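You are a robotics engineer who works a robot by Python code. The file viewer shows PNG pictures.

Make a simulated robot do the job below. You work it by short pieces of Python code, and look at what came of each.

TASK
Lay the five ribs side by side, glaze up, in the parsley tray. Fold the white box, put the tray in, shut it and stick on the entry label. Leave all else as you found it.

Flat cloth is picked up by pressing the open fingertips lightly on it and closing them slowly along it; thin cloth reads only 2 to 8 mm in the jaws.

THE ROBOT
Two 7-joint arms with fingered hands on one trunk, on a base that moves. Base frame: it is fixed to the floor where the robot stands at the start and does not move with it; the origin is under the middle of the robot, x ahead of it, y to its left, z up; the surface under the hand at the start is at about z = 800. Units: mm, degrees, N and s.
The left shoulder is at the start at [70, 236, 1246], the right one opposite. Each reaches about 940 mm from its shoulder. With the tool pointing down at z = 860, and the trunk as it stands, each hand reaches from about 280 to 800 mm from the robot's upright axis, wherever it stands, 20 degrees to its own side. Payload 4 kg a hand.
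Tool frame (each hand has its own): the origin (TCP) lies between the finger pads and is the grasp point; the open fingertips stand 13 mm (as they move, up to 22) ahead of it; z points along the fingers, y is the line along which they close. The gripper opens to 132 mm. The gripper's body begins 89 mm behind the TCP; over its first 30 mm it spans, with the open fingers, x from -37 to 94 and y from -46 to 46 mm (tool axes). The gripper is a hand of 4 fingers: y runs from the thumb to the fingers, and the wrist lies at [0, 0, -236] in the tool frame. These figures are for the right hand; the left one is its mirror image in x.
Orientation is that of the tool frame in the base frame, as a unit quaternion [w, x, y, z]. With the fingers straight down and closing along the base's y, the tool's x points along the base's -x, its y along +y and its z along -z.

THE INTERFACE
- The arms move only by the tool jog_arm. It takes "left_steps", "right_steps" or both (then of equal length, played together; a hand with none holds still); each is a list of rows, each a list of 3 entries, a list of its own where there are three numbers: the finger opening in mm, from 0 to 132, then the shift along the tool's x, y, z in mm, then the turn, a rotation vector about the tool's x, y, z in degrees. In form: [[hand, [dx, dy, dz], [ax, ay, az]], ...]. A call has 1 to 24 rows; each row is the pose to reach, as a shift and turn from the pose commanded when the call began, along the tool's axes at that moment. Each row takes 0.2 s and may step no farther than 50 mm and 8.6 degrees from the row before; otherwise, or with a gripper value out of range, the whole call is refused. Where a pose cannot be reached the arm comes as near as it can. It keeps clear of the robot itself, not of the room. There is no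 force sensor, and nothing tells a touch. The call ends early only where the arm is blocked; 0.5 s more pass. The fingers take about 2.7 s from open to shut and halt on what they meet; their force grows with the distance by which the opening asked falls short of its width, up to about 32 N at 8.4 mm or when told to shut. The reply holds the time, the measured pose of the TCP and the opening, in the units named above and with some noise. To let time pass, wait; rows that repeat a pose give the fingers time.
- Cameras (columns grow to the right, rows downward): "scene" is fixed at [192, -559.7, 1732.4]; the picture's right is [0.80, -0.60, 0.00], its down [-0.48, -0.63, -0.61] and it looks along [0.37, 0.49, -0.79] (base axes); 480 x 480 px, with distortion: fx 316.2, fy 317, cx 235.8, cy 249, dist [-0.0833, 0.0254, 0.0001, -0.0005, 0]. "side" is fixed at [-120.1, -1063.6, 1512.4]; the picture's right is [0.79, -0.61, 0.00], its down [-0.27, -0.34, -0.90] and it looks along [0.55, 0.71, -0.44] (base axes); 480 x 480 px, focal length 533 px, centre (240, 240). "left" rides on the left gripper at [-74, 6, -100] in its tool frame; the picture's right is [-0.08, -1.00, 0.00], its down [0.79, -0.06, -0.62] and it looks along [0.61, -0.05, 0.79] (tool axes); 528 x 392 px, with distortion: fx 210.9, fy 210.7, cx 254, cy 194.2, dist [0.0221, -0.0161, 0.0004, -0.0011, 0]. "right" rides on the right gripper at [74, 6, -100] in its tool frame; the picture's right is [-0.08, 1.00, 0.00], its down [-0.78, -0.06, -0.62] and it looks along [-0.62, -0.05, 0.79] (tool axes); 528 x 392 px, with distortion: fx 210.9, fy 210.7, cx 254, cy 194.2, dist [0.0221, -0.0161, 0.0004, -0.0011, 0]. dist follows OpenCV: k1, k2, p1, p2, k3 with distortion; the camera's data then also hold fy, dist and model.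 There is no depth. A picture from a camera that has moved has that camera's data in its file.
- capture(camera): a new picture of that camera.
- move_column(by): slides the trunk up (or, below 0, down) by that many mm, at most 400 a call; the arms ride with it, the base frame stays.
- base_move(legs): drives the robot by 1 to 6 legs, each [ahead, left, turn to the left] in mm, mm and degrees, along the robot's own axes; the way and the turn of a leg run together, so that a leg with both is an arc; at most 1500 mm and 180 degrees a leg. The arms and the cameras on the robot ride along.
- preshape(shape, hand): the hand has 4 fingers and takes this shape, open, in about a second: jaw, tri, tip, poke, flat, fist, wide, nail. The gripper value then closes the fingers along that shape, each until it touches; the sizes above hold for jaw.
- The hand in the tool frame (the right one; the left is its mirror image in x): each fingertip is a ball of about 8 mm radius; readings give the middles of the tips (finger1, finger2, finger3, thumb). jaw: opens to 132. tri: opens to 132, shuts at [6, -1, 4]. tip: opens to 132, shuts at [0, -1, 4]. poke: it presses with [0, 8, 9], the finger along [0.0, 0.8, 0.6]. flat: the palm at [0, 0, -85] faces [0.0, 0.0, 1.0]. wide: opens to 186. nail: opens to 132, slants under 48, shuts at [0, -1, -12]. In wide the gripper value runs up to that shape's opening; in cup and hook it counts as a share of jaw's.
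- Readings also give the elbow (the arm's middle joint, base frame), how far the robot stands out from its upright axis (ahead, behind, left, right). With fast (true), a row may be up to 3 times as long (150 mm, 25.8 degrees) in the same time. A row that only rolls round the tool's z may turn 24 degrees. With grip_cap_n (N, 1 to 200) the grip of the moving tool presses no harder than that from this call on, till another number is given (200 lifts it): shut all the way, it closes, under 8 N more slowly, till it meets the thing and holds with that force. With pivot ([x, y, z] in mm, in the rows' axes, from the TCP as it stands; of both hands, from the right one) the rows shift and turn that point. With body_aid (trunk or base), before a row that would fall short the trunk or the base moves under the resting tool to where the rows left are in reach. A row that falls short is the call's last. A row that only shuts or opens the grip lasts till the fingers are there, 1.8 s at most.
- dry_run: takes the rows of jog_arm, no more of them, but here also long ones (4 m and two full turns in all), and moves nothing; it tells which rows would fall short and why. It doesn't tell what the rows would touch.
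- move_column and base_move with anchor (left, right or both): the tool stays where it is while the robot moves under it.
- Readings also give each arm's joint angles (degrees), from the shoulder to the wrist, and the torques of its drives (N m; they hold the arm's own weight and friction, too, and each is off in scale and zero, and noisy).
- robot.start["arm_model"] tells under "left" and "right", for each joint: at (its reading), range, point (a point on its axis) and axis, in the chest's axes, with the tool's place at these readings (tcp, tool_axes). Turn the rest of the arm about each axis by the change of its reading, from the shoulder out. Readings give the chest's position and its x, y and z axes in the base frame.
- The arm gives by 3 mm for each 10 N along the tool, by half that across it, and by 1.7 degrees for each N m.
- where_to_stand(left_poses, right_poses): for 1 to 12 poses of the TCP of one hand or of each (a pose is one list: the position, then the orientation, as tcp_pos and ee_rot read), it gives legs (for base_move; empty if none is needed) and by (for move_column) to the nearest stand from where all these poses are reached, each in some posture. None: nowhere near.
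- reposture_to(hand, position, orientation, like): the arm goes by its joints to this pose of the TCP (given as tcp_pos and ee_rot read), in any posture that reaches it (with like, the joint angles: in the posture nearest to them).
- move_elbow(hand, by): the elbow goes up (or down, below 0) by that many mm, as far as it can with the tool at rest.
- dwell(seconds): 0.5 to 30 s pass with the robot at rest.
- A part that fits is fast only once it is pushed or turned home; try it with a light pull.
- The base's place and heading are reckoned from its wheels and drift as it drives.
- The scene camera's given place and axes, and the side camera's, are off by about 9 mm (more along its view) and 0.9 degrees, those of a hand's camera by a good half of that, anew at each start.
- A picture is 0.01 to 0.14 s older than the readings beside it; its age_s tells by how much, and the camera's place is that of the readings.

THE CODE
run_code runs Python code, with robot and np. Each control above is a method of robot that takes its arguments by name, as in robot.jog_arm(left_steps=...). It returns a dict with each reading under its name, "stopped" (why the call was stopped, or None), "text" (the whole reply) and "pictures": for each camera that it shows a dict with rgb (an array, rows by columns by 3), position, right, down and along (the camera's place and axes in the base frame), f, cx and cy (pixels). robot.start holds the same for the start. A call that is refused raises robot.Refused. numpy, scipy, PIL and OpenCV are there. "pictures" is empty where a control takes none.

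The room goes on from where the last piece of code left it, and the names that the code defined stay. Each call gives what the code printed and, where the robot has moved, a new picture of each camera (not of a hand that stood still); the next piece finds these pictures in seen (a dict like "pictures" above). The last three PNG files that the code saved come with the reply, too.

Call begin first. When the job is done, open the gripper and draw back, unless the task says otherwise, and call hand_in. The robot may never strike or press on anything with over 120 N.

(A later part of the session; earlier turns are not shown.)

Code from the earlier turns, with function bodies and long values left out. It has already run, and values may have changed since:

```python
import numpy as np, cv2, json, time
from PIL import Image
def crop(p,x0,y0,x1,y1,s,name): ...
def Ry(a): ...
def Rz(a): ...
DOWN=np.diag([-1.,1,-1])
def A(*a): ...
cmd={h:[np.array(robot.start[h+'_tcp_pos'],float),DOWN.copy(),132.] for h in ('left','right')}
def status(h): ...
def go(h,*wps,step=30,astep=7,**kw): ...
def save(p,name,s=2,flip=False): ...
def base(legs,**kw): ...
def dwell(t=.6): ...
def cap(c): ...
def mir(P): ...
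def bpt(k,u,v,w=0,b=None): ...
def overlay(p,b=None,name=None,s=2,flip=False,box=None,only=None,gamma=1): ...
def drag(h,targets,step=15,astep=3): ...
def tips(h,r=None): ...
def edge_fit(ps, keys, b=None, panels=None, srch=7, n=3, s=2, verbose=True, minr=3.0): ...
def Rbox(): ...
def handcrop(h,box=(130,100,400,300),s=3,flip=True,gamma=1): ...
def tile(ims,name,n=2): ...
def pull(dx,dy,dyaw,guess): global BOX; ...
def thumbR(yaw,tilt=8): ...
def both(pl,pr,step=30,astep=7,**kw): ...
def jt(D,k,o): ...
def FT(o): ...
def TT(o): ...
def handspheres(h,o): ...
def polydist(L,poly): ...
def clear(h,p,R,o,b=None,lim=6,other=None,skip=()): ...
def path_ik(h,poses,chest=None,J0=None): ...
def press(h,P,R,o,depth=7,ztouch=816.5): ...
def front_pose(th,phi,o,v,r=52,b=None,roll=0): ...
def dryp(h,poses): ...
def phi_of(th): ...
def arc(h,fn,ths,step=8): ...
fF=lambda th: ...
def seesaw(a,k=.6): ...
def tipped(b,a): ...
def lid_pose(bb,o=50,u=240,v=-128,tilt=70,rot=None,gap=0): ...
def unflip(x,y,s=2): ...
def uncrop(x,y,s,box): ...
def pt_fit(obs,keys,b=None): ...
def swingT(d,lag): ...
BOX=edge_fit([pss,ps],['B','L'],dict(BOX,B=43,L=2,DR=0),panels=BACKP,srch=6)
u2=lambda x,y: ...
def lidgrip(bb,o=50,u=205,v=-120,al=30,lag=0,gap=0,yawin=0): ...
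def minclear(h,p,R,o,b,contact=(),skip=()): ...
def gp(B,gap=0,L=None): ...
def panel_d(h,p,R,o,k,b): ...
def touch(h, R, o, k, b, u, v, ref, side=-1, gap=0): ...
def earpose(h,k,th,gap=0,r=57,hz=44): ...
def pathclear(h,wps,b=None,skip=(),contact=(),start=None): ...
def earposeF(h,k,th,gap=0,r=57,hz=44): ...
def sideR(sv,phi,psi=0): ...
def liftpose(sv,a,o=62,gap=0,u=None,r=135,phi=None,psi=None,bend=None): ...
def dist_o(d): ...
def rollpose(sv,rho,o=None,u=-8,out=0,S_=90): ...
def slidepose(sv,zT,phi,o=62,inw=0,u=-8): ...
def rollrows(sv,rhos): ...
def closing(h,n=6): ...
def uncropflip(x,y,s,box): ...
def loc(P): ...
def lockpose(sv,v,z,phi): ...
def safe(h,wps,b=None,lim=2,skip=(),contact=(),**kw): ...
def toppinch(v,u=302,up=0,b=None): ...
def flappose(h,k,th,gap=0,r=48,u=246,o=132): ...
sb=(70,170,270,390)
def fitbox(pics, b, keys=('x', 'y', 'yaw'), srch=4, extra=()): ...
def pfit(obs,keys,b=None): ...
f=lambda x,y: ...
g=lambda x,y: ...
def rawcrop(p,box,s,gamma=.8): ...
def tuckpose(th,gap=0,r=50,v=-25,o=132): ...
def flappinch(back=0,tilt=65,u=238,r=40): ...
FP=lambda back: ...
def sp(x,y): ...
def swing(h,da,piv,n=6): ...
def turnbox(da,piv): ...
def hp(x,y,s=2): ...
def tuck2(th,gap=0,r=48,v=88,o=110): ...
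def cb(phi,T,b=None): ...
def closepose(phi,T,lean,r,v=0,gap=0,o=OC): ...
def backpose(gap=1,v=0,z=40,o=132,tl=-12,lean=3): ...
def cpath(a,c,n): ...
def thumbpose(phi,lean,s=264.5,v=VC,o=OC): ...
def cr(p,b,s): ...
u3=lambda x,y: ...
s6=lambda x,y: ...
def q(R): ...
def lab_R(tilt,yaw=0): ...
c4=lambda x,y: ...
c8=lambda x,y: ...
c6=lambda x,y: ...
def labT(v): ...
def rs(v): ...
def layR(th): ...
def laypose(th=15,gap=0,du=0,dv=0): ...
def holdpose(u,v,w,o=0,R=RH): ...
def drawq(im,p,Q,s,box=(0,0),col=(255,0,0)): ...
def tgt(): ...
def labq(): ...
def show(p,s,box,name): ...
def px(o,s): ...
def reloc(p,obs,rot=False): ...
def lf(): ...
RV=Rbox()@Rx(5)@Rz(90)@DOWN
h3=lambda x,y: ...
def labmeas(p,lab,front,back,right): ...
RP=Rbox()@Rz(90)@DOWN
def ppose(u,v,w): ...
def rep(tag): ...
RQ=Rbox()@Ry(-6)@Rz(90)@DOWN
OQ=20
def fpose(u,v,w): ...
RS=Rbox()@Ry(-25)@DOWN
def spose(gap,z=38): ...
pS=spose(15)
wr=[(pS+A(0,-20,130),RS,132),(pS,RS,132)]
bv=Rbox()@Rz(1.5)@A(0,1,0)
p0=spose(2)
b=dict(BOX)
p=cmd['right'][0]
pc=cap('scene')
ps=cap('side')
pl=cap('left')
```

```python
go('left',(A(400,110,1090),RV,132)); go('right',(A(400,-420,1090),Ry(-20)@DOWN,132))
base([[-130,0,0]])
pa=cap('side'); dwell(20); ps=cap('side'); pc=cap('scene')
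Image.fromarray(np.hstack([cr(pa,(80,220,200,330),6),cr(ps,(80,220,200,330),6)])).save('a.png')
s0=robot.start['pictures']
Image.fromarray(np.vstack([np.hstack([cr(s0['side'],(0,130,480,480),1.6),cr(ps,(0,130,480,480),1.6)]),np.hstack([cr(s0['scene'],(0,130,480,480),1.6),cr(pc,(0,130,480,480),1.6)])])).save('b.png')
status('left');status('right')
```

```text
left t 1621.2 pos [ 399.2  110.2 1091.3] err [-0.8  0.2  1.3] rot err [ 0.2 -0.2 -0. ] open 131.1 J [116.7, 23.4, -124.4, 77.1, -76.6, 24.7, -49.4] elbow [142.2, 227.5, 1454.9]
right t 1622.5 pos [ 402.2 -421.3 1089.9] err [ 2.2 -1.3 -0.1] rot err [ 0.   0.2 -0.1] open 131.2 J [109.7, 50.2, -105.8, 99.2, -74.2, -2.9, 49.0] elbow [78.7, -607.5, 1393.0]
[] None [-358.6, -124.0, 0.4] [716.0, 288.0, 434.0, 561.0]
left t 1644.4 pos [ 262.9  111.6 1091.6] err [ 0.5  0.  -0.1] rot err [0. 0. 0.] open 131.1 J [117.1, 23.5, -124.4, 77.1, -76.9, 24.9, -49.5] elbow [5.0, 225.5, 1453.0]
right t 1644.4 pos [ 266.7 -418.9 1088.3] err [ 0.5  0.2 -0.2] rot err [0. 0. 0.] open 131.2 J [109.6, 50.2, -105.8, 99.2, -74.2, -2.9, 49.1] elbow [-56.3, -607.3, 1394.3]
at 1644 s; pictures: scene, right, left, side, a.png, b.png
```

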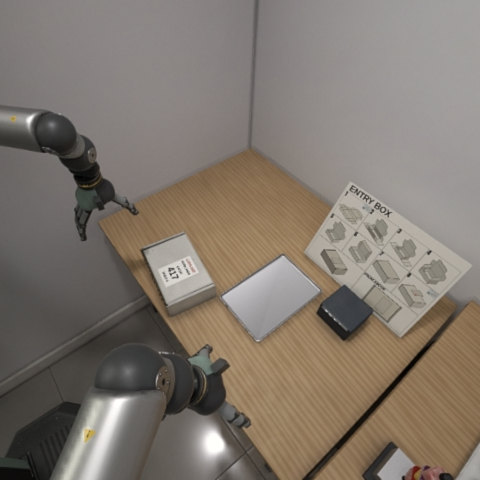

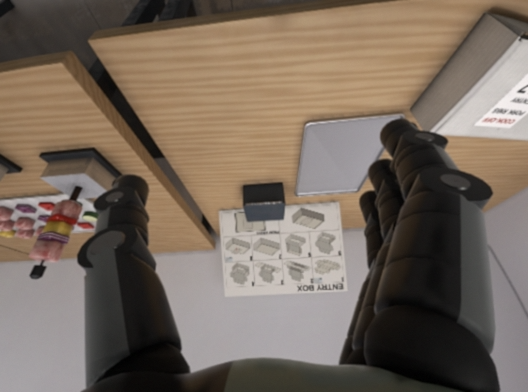

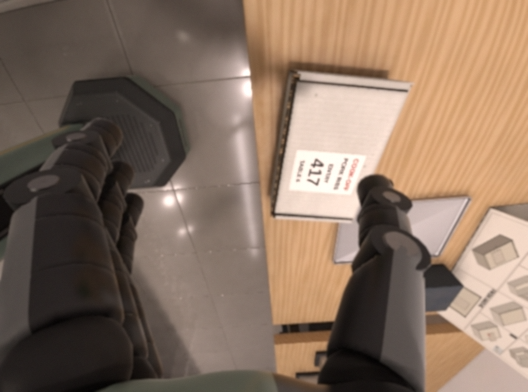

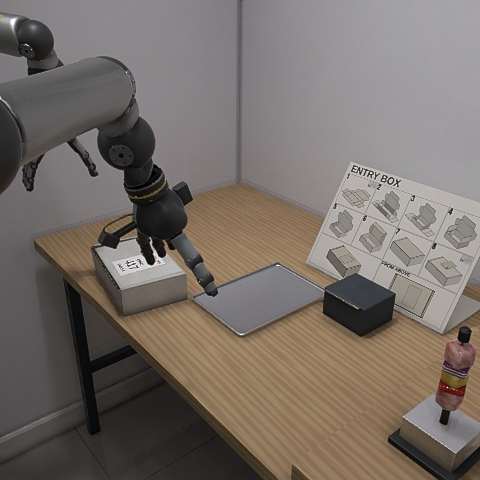

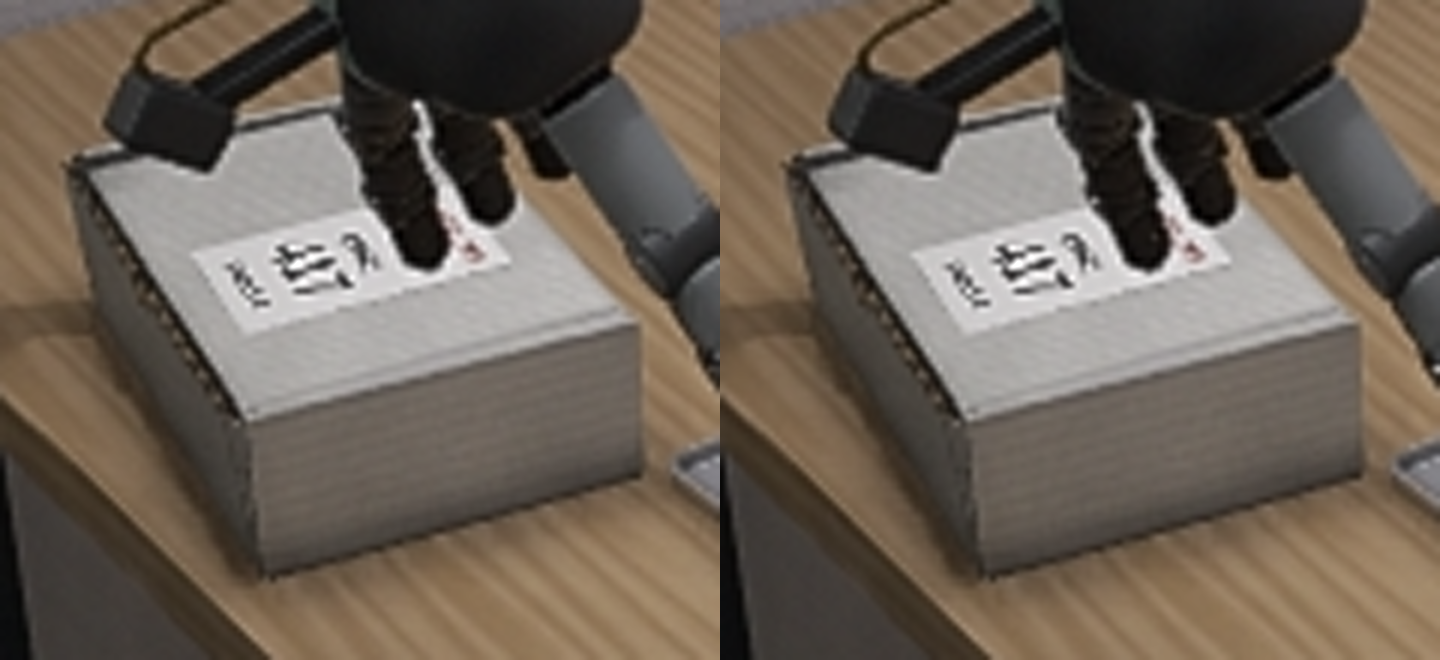

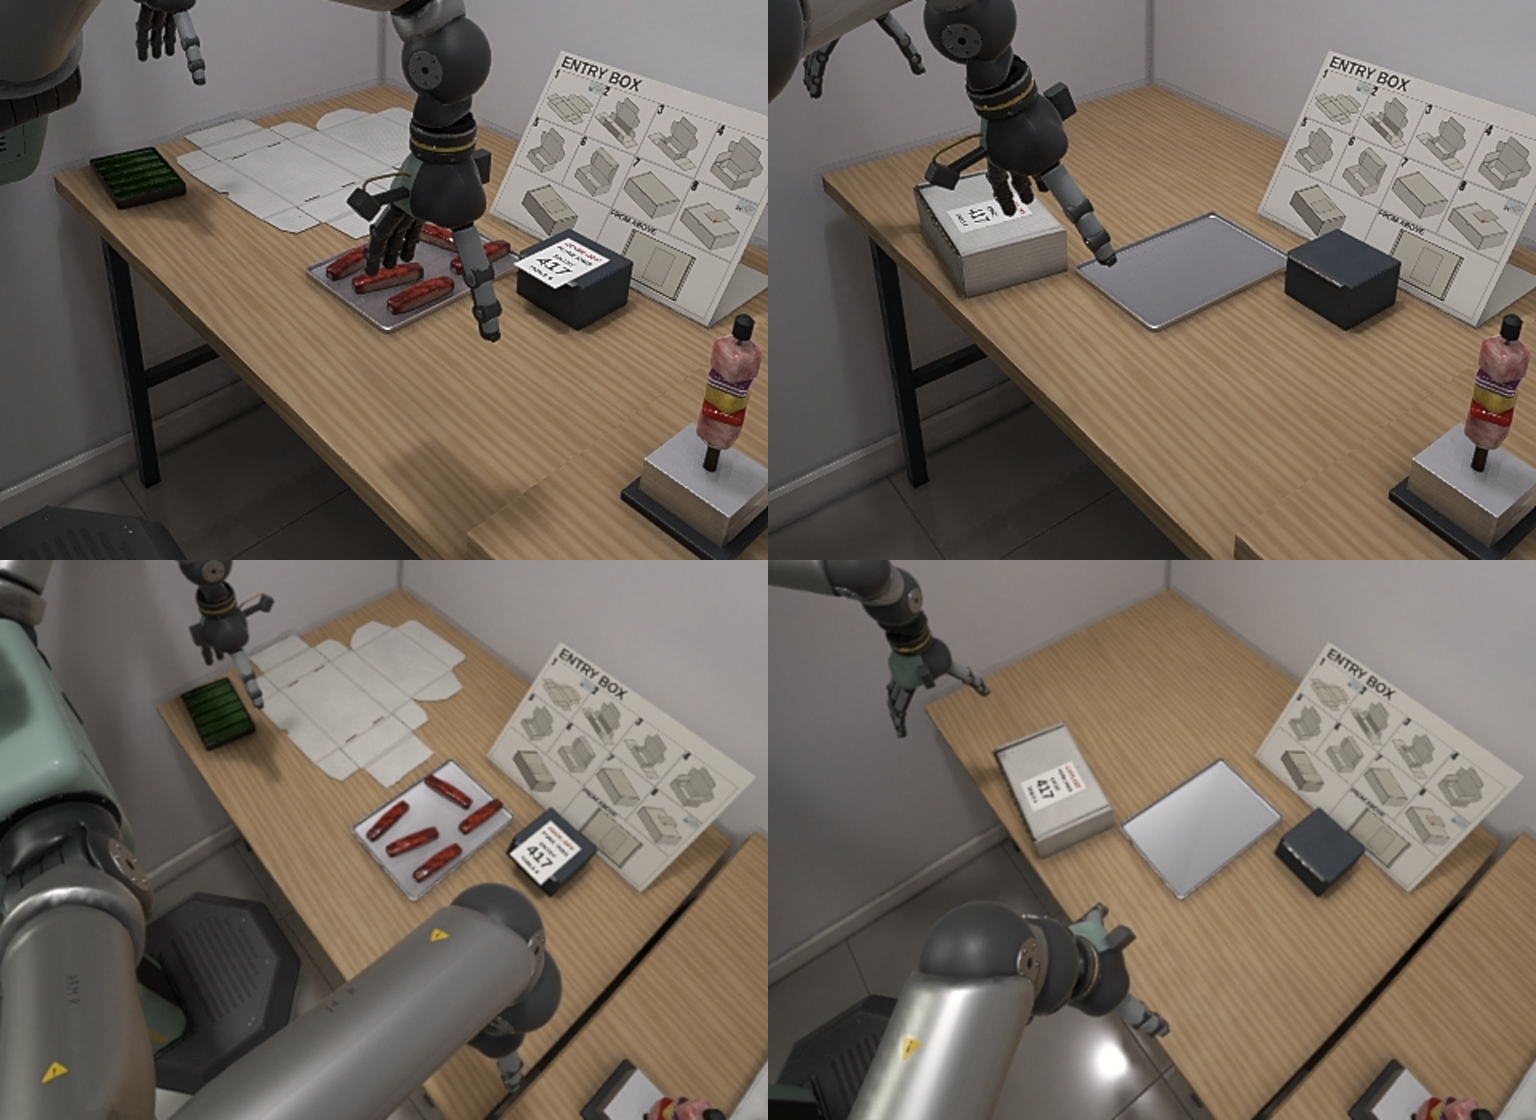

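Request:
hand_in()

```text
Handed in.
```

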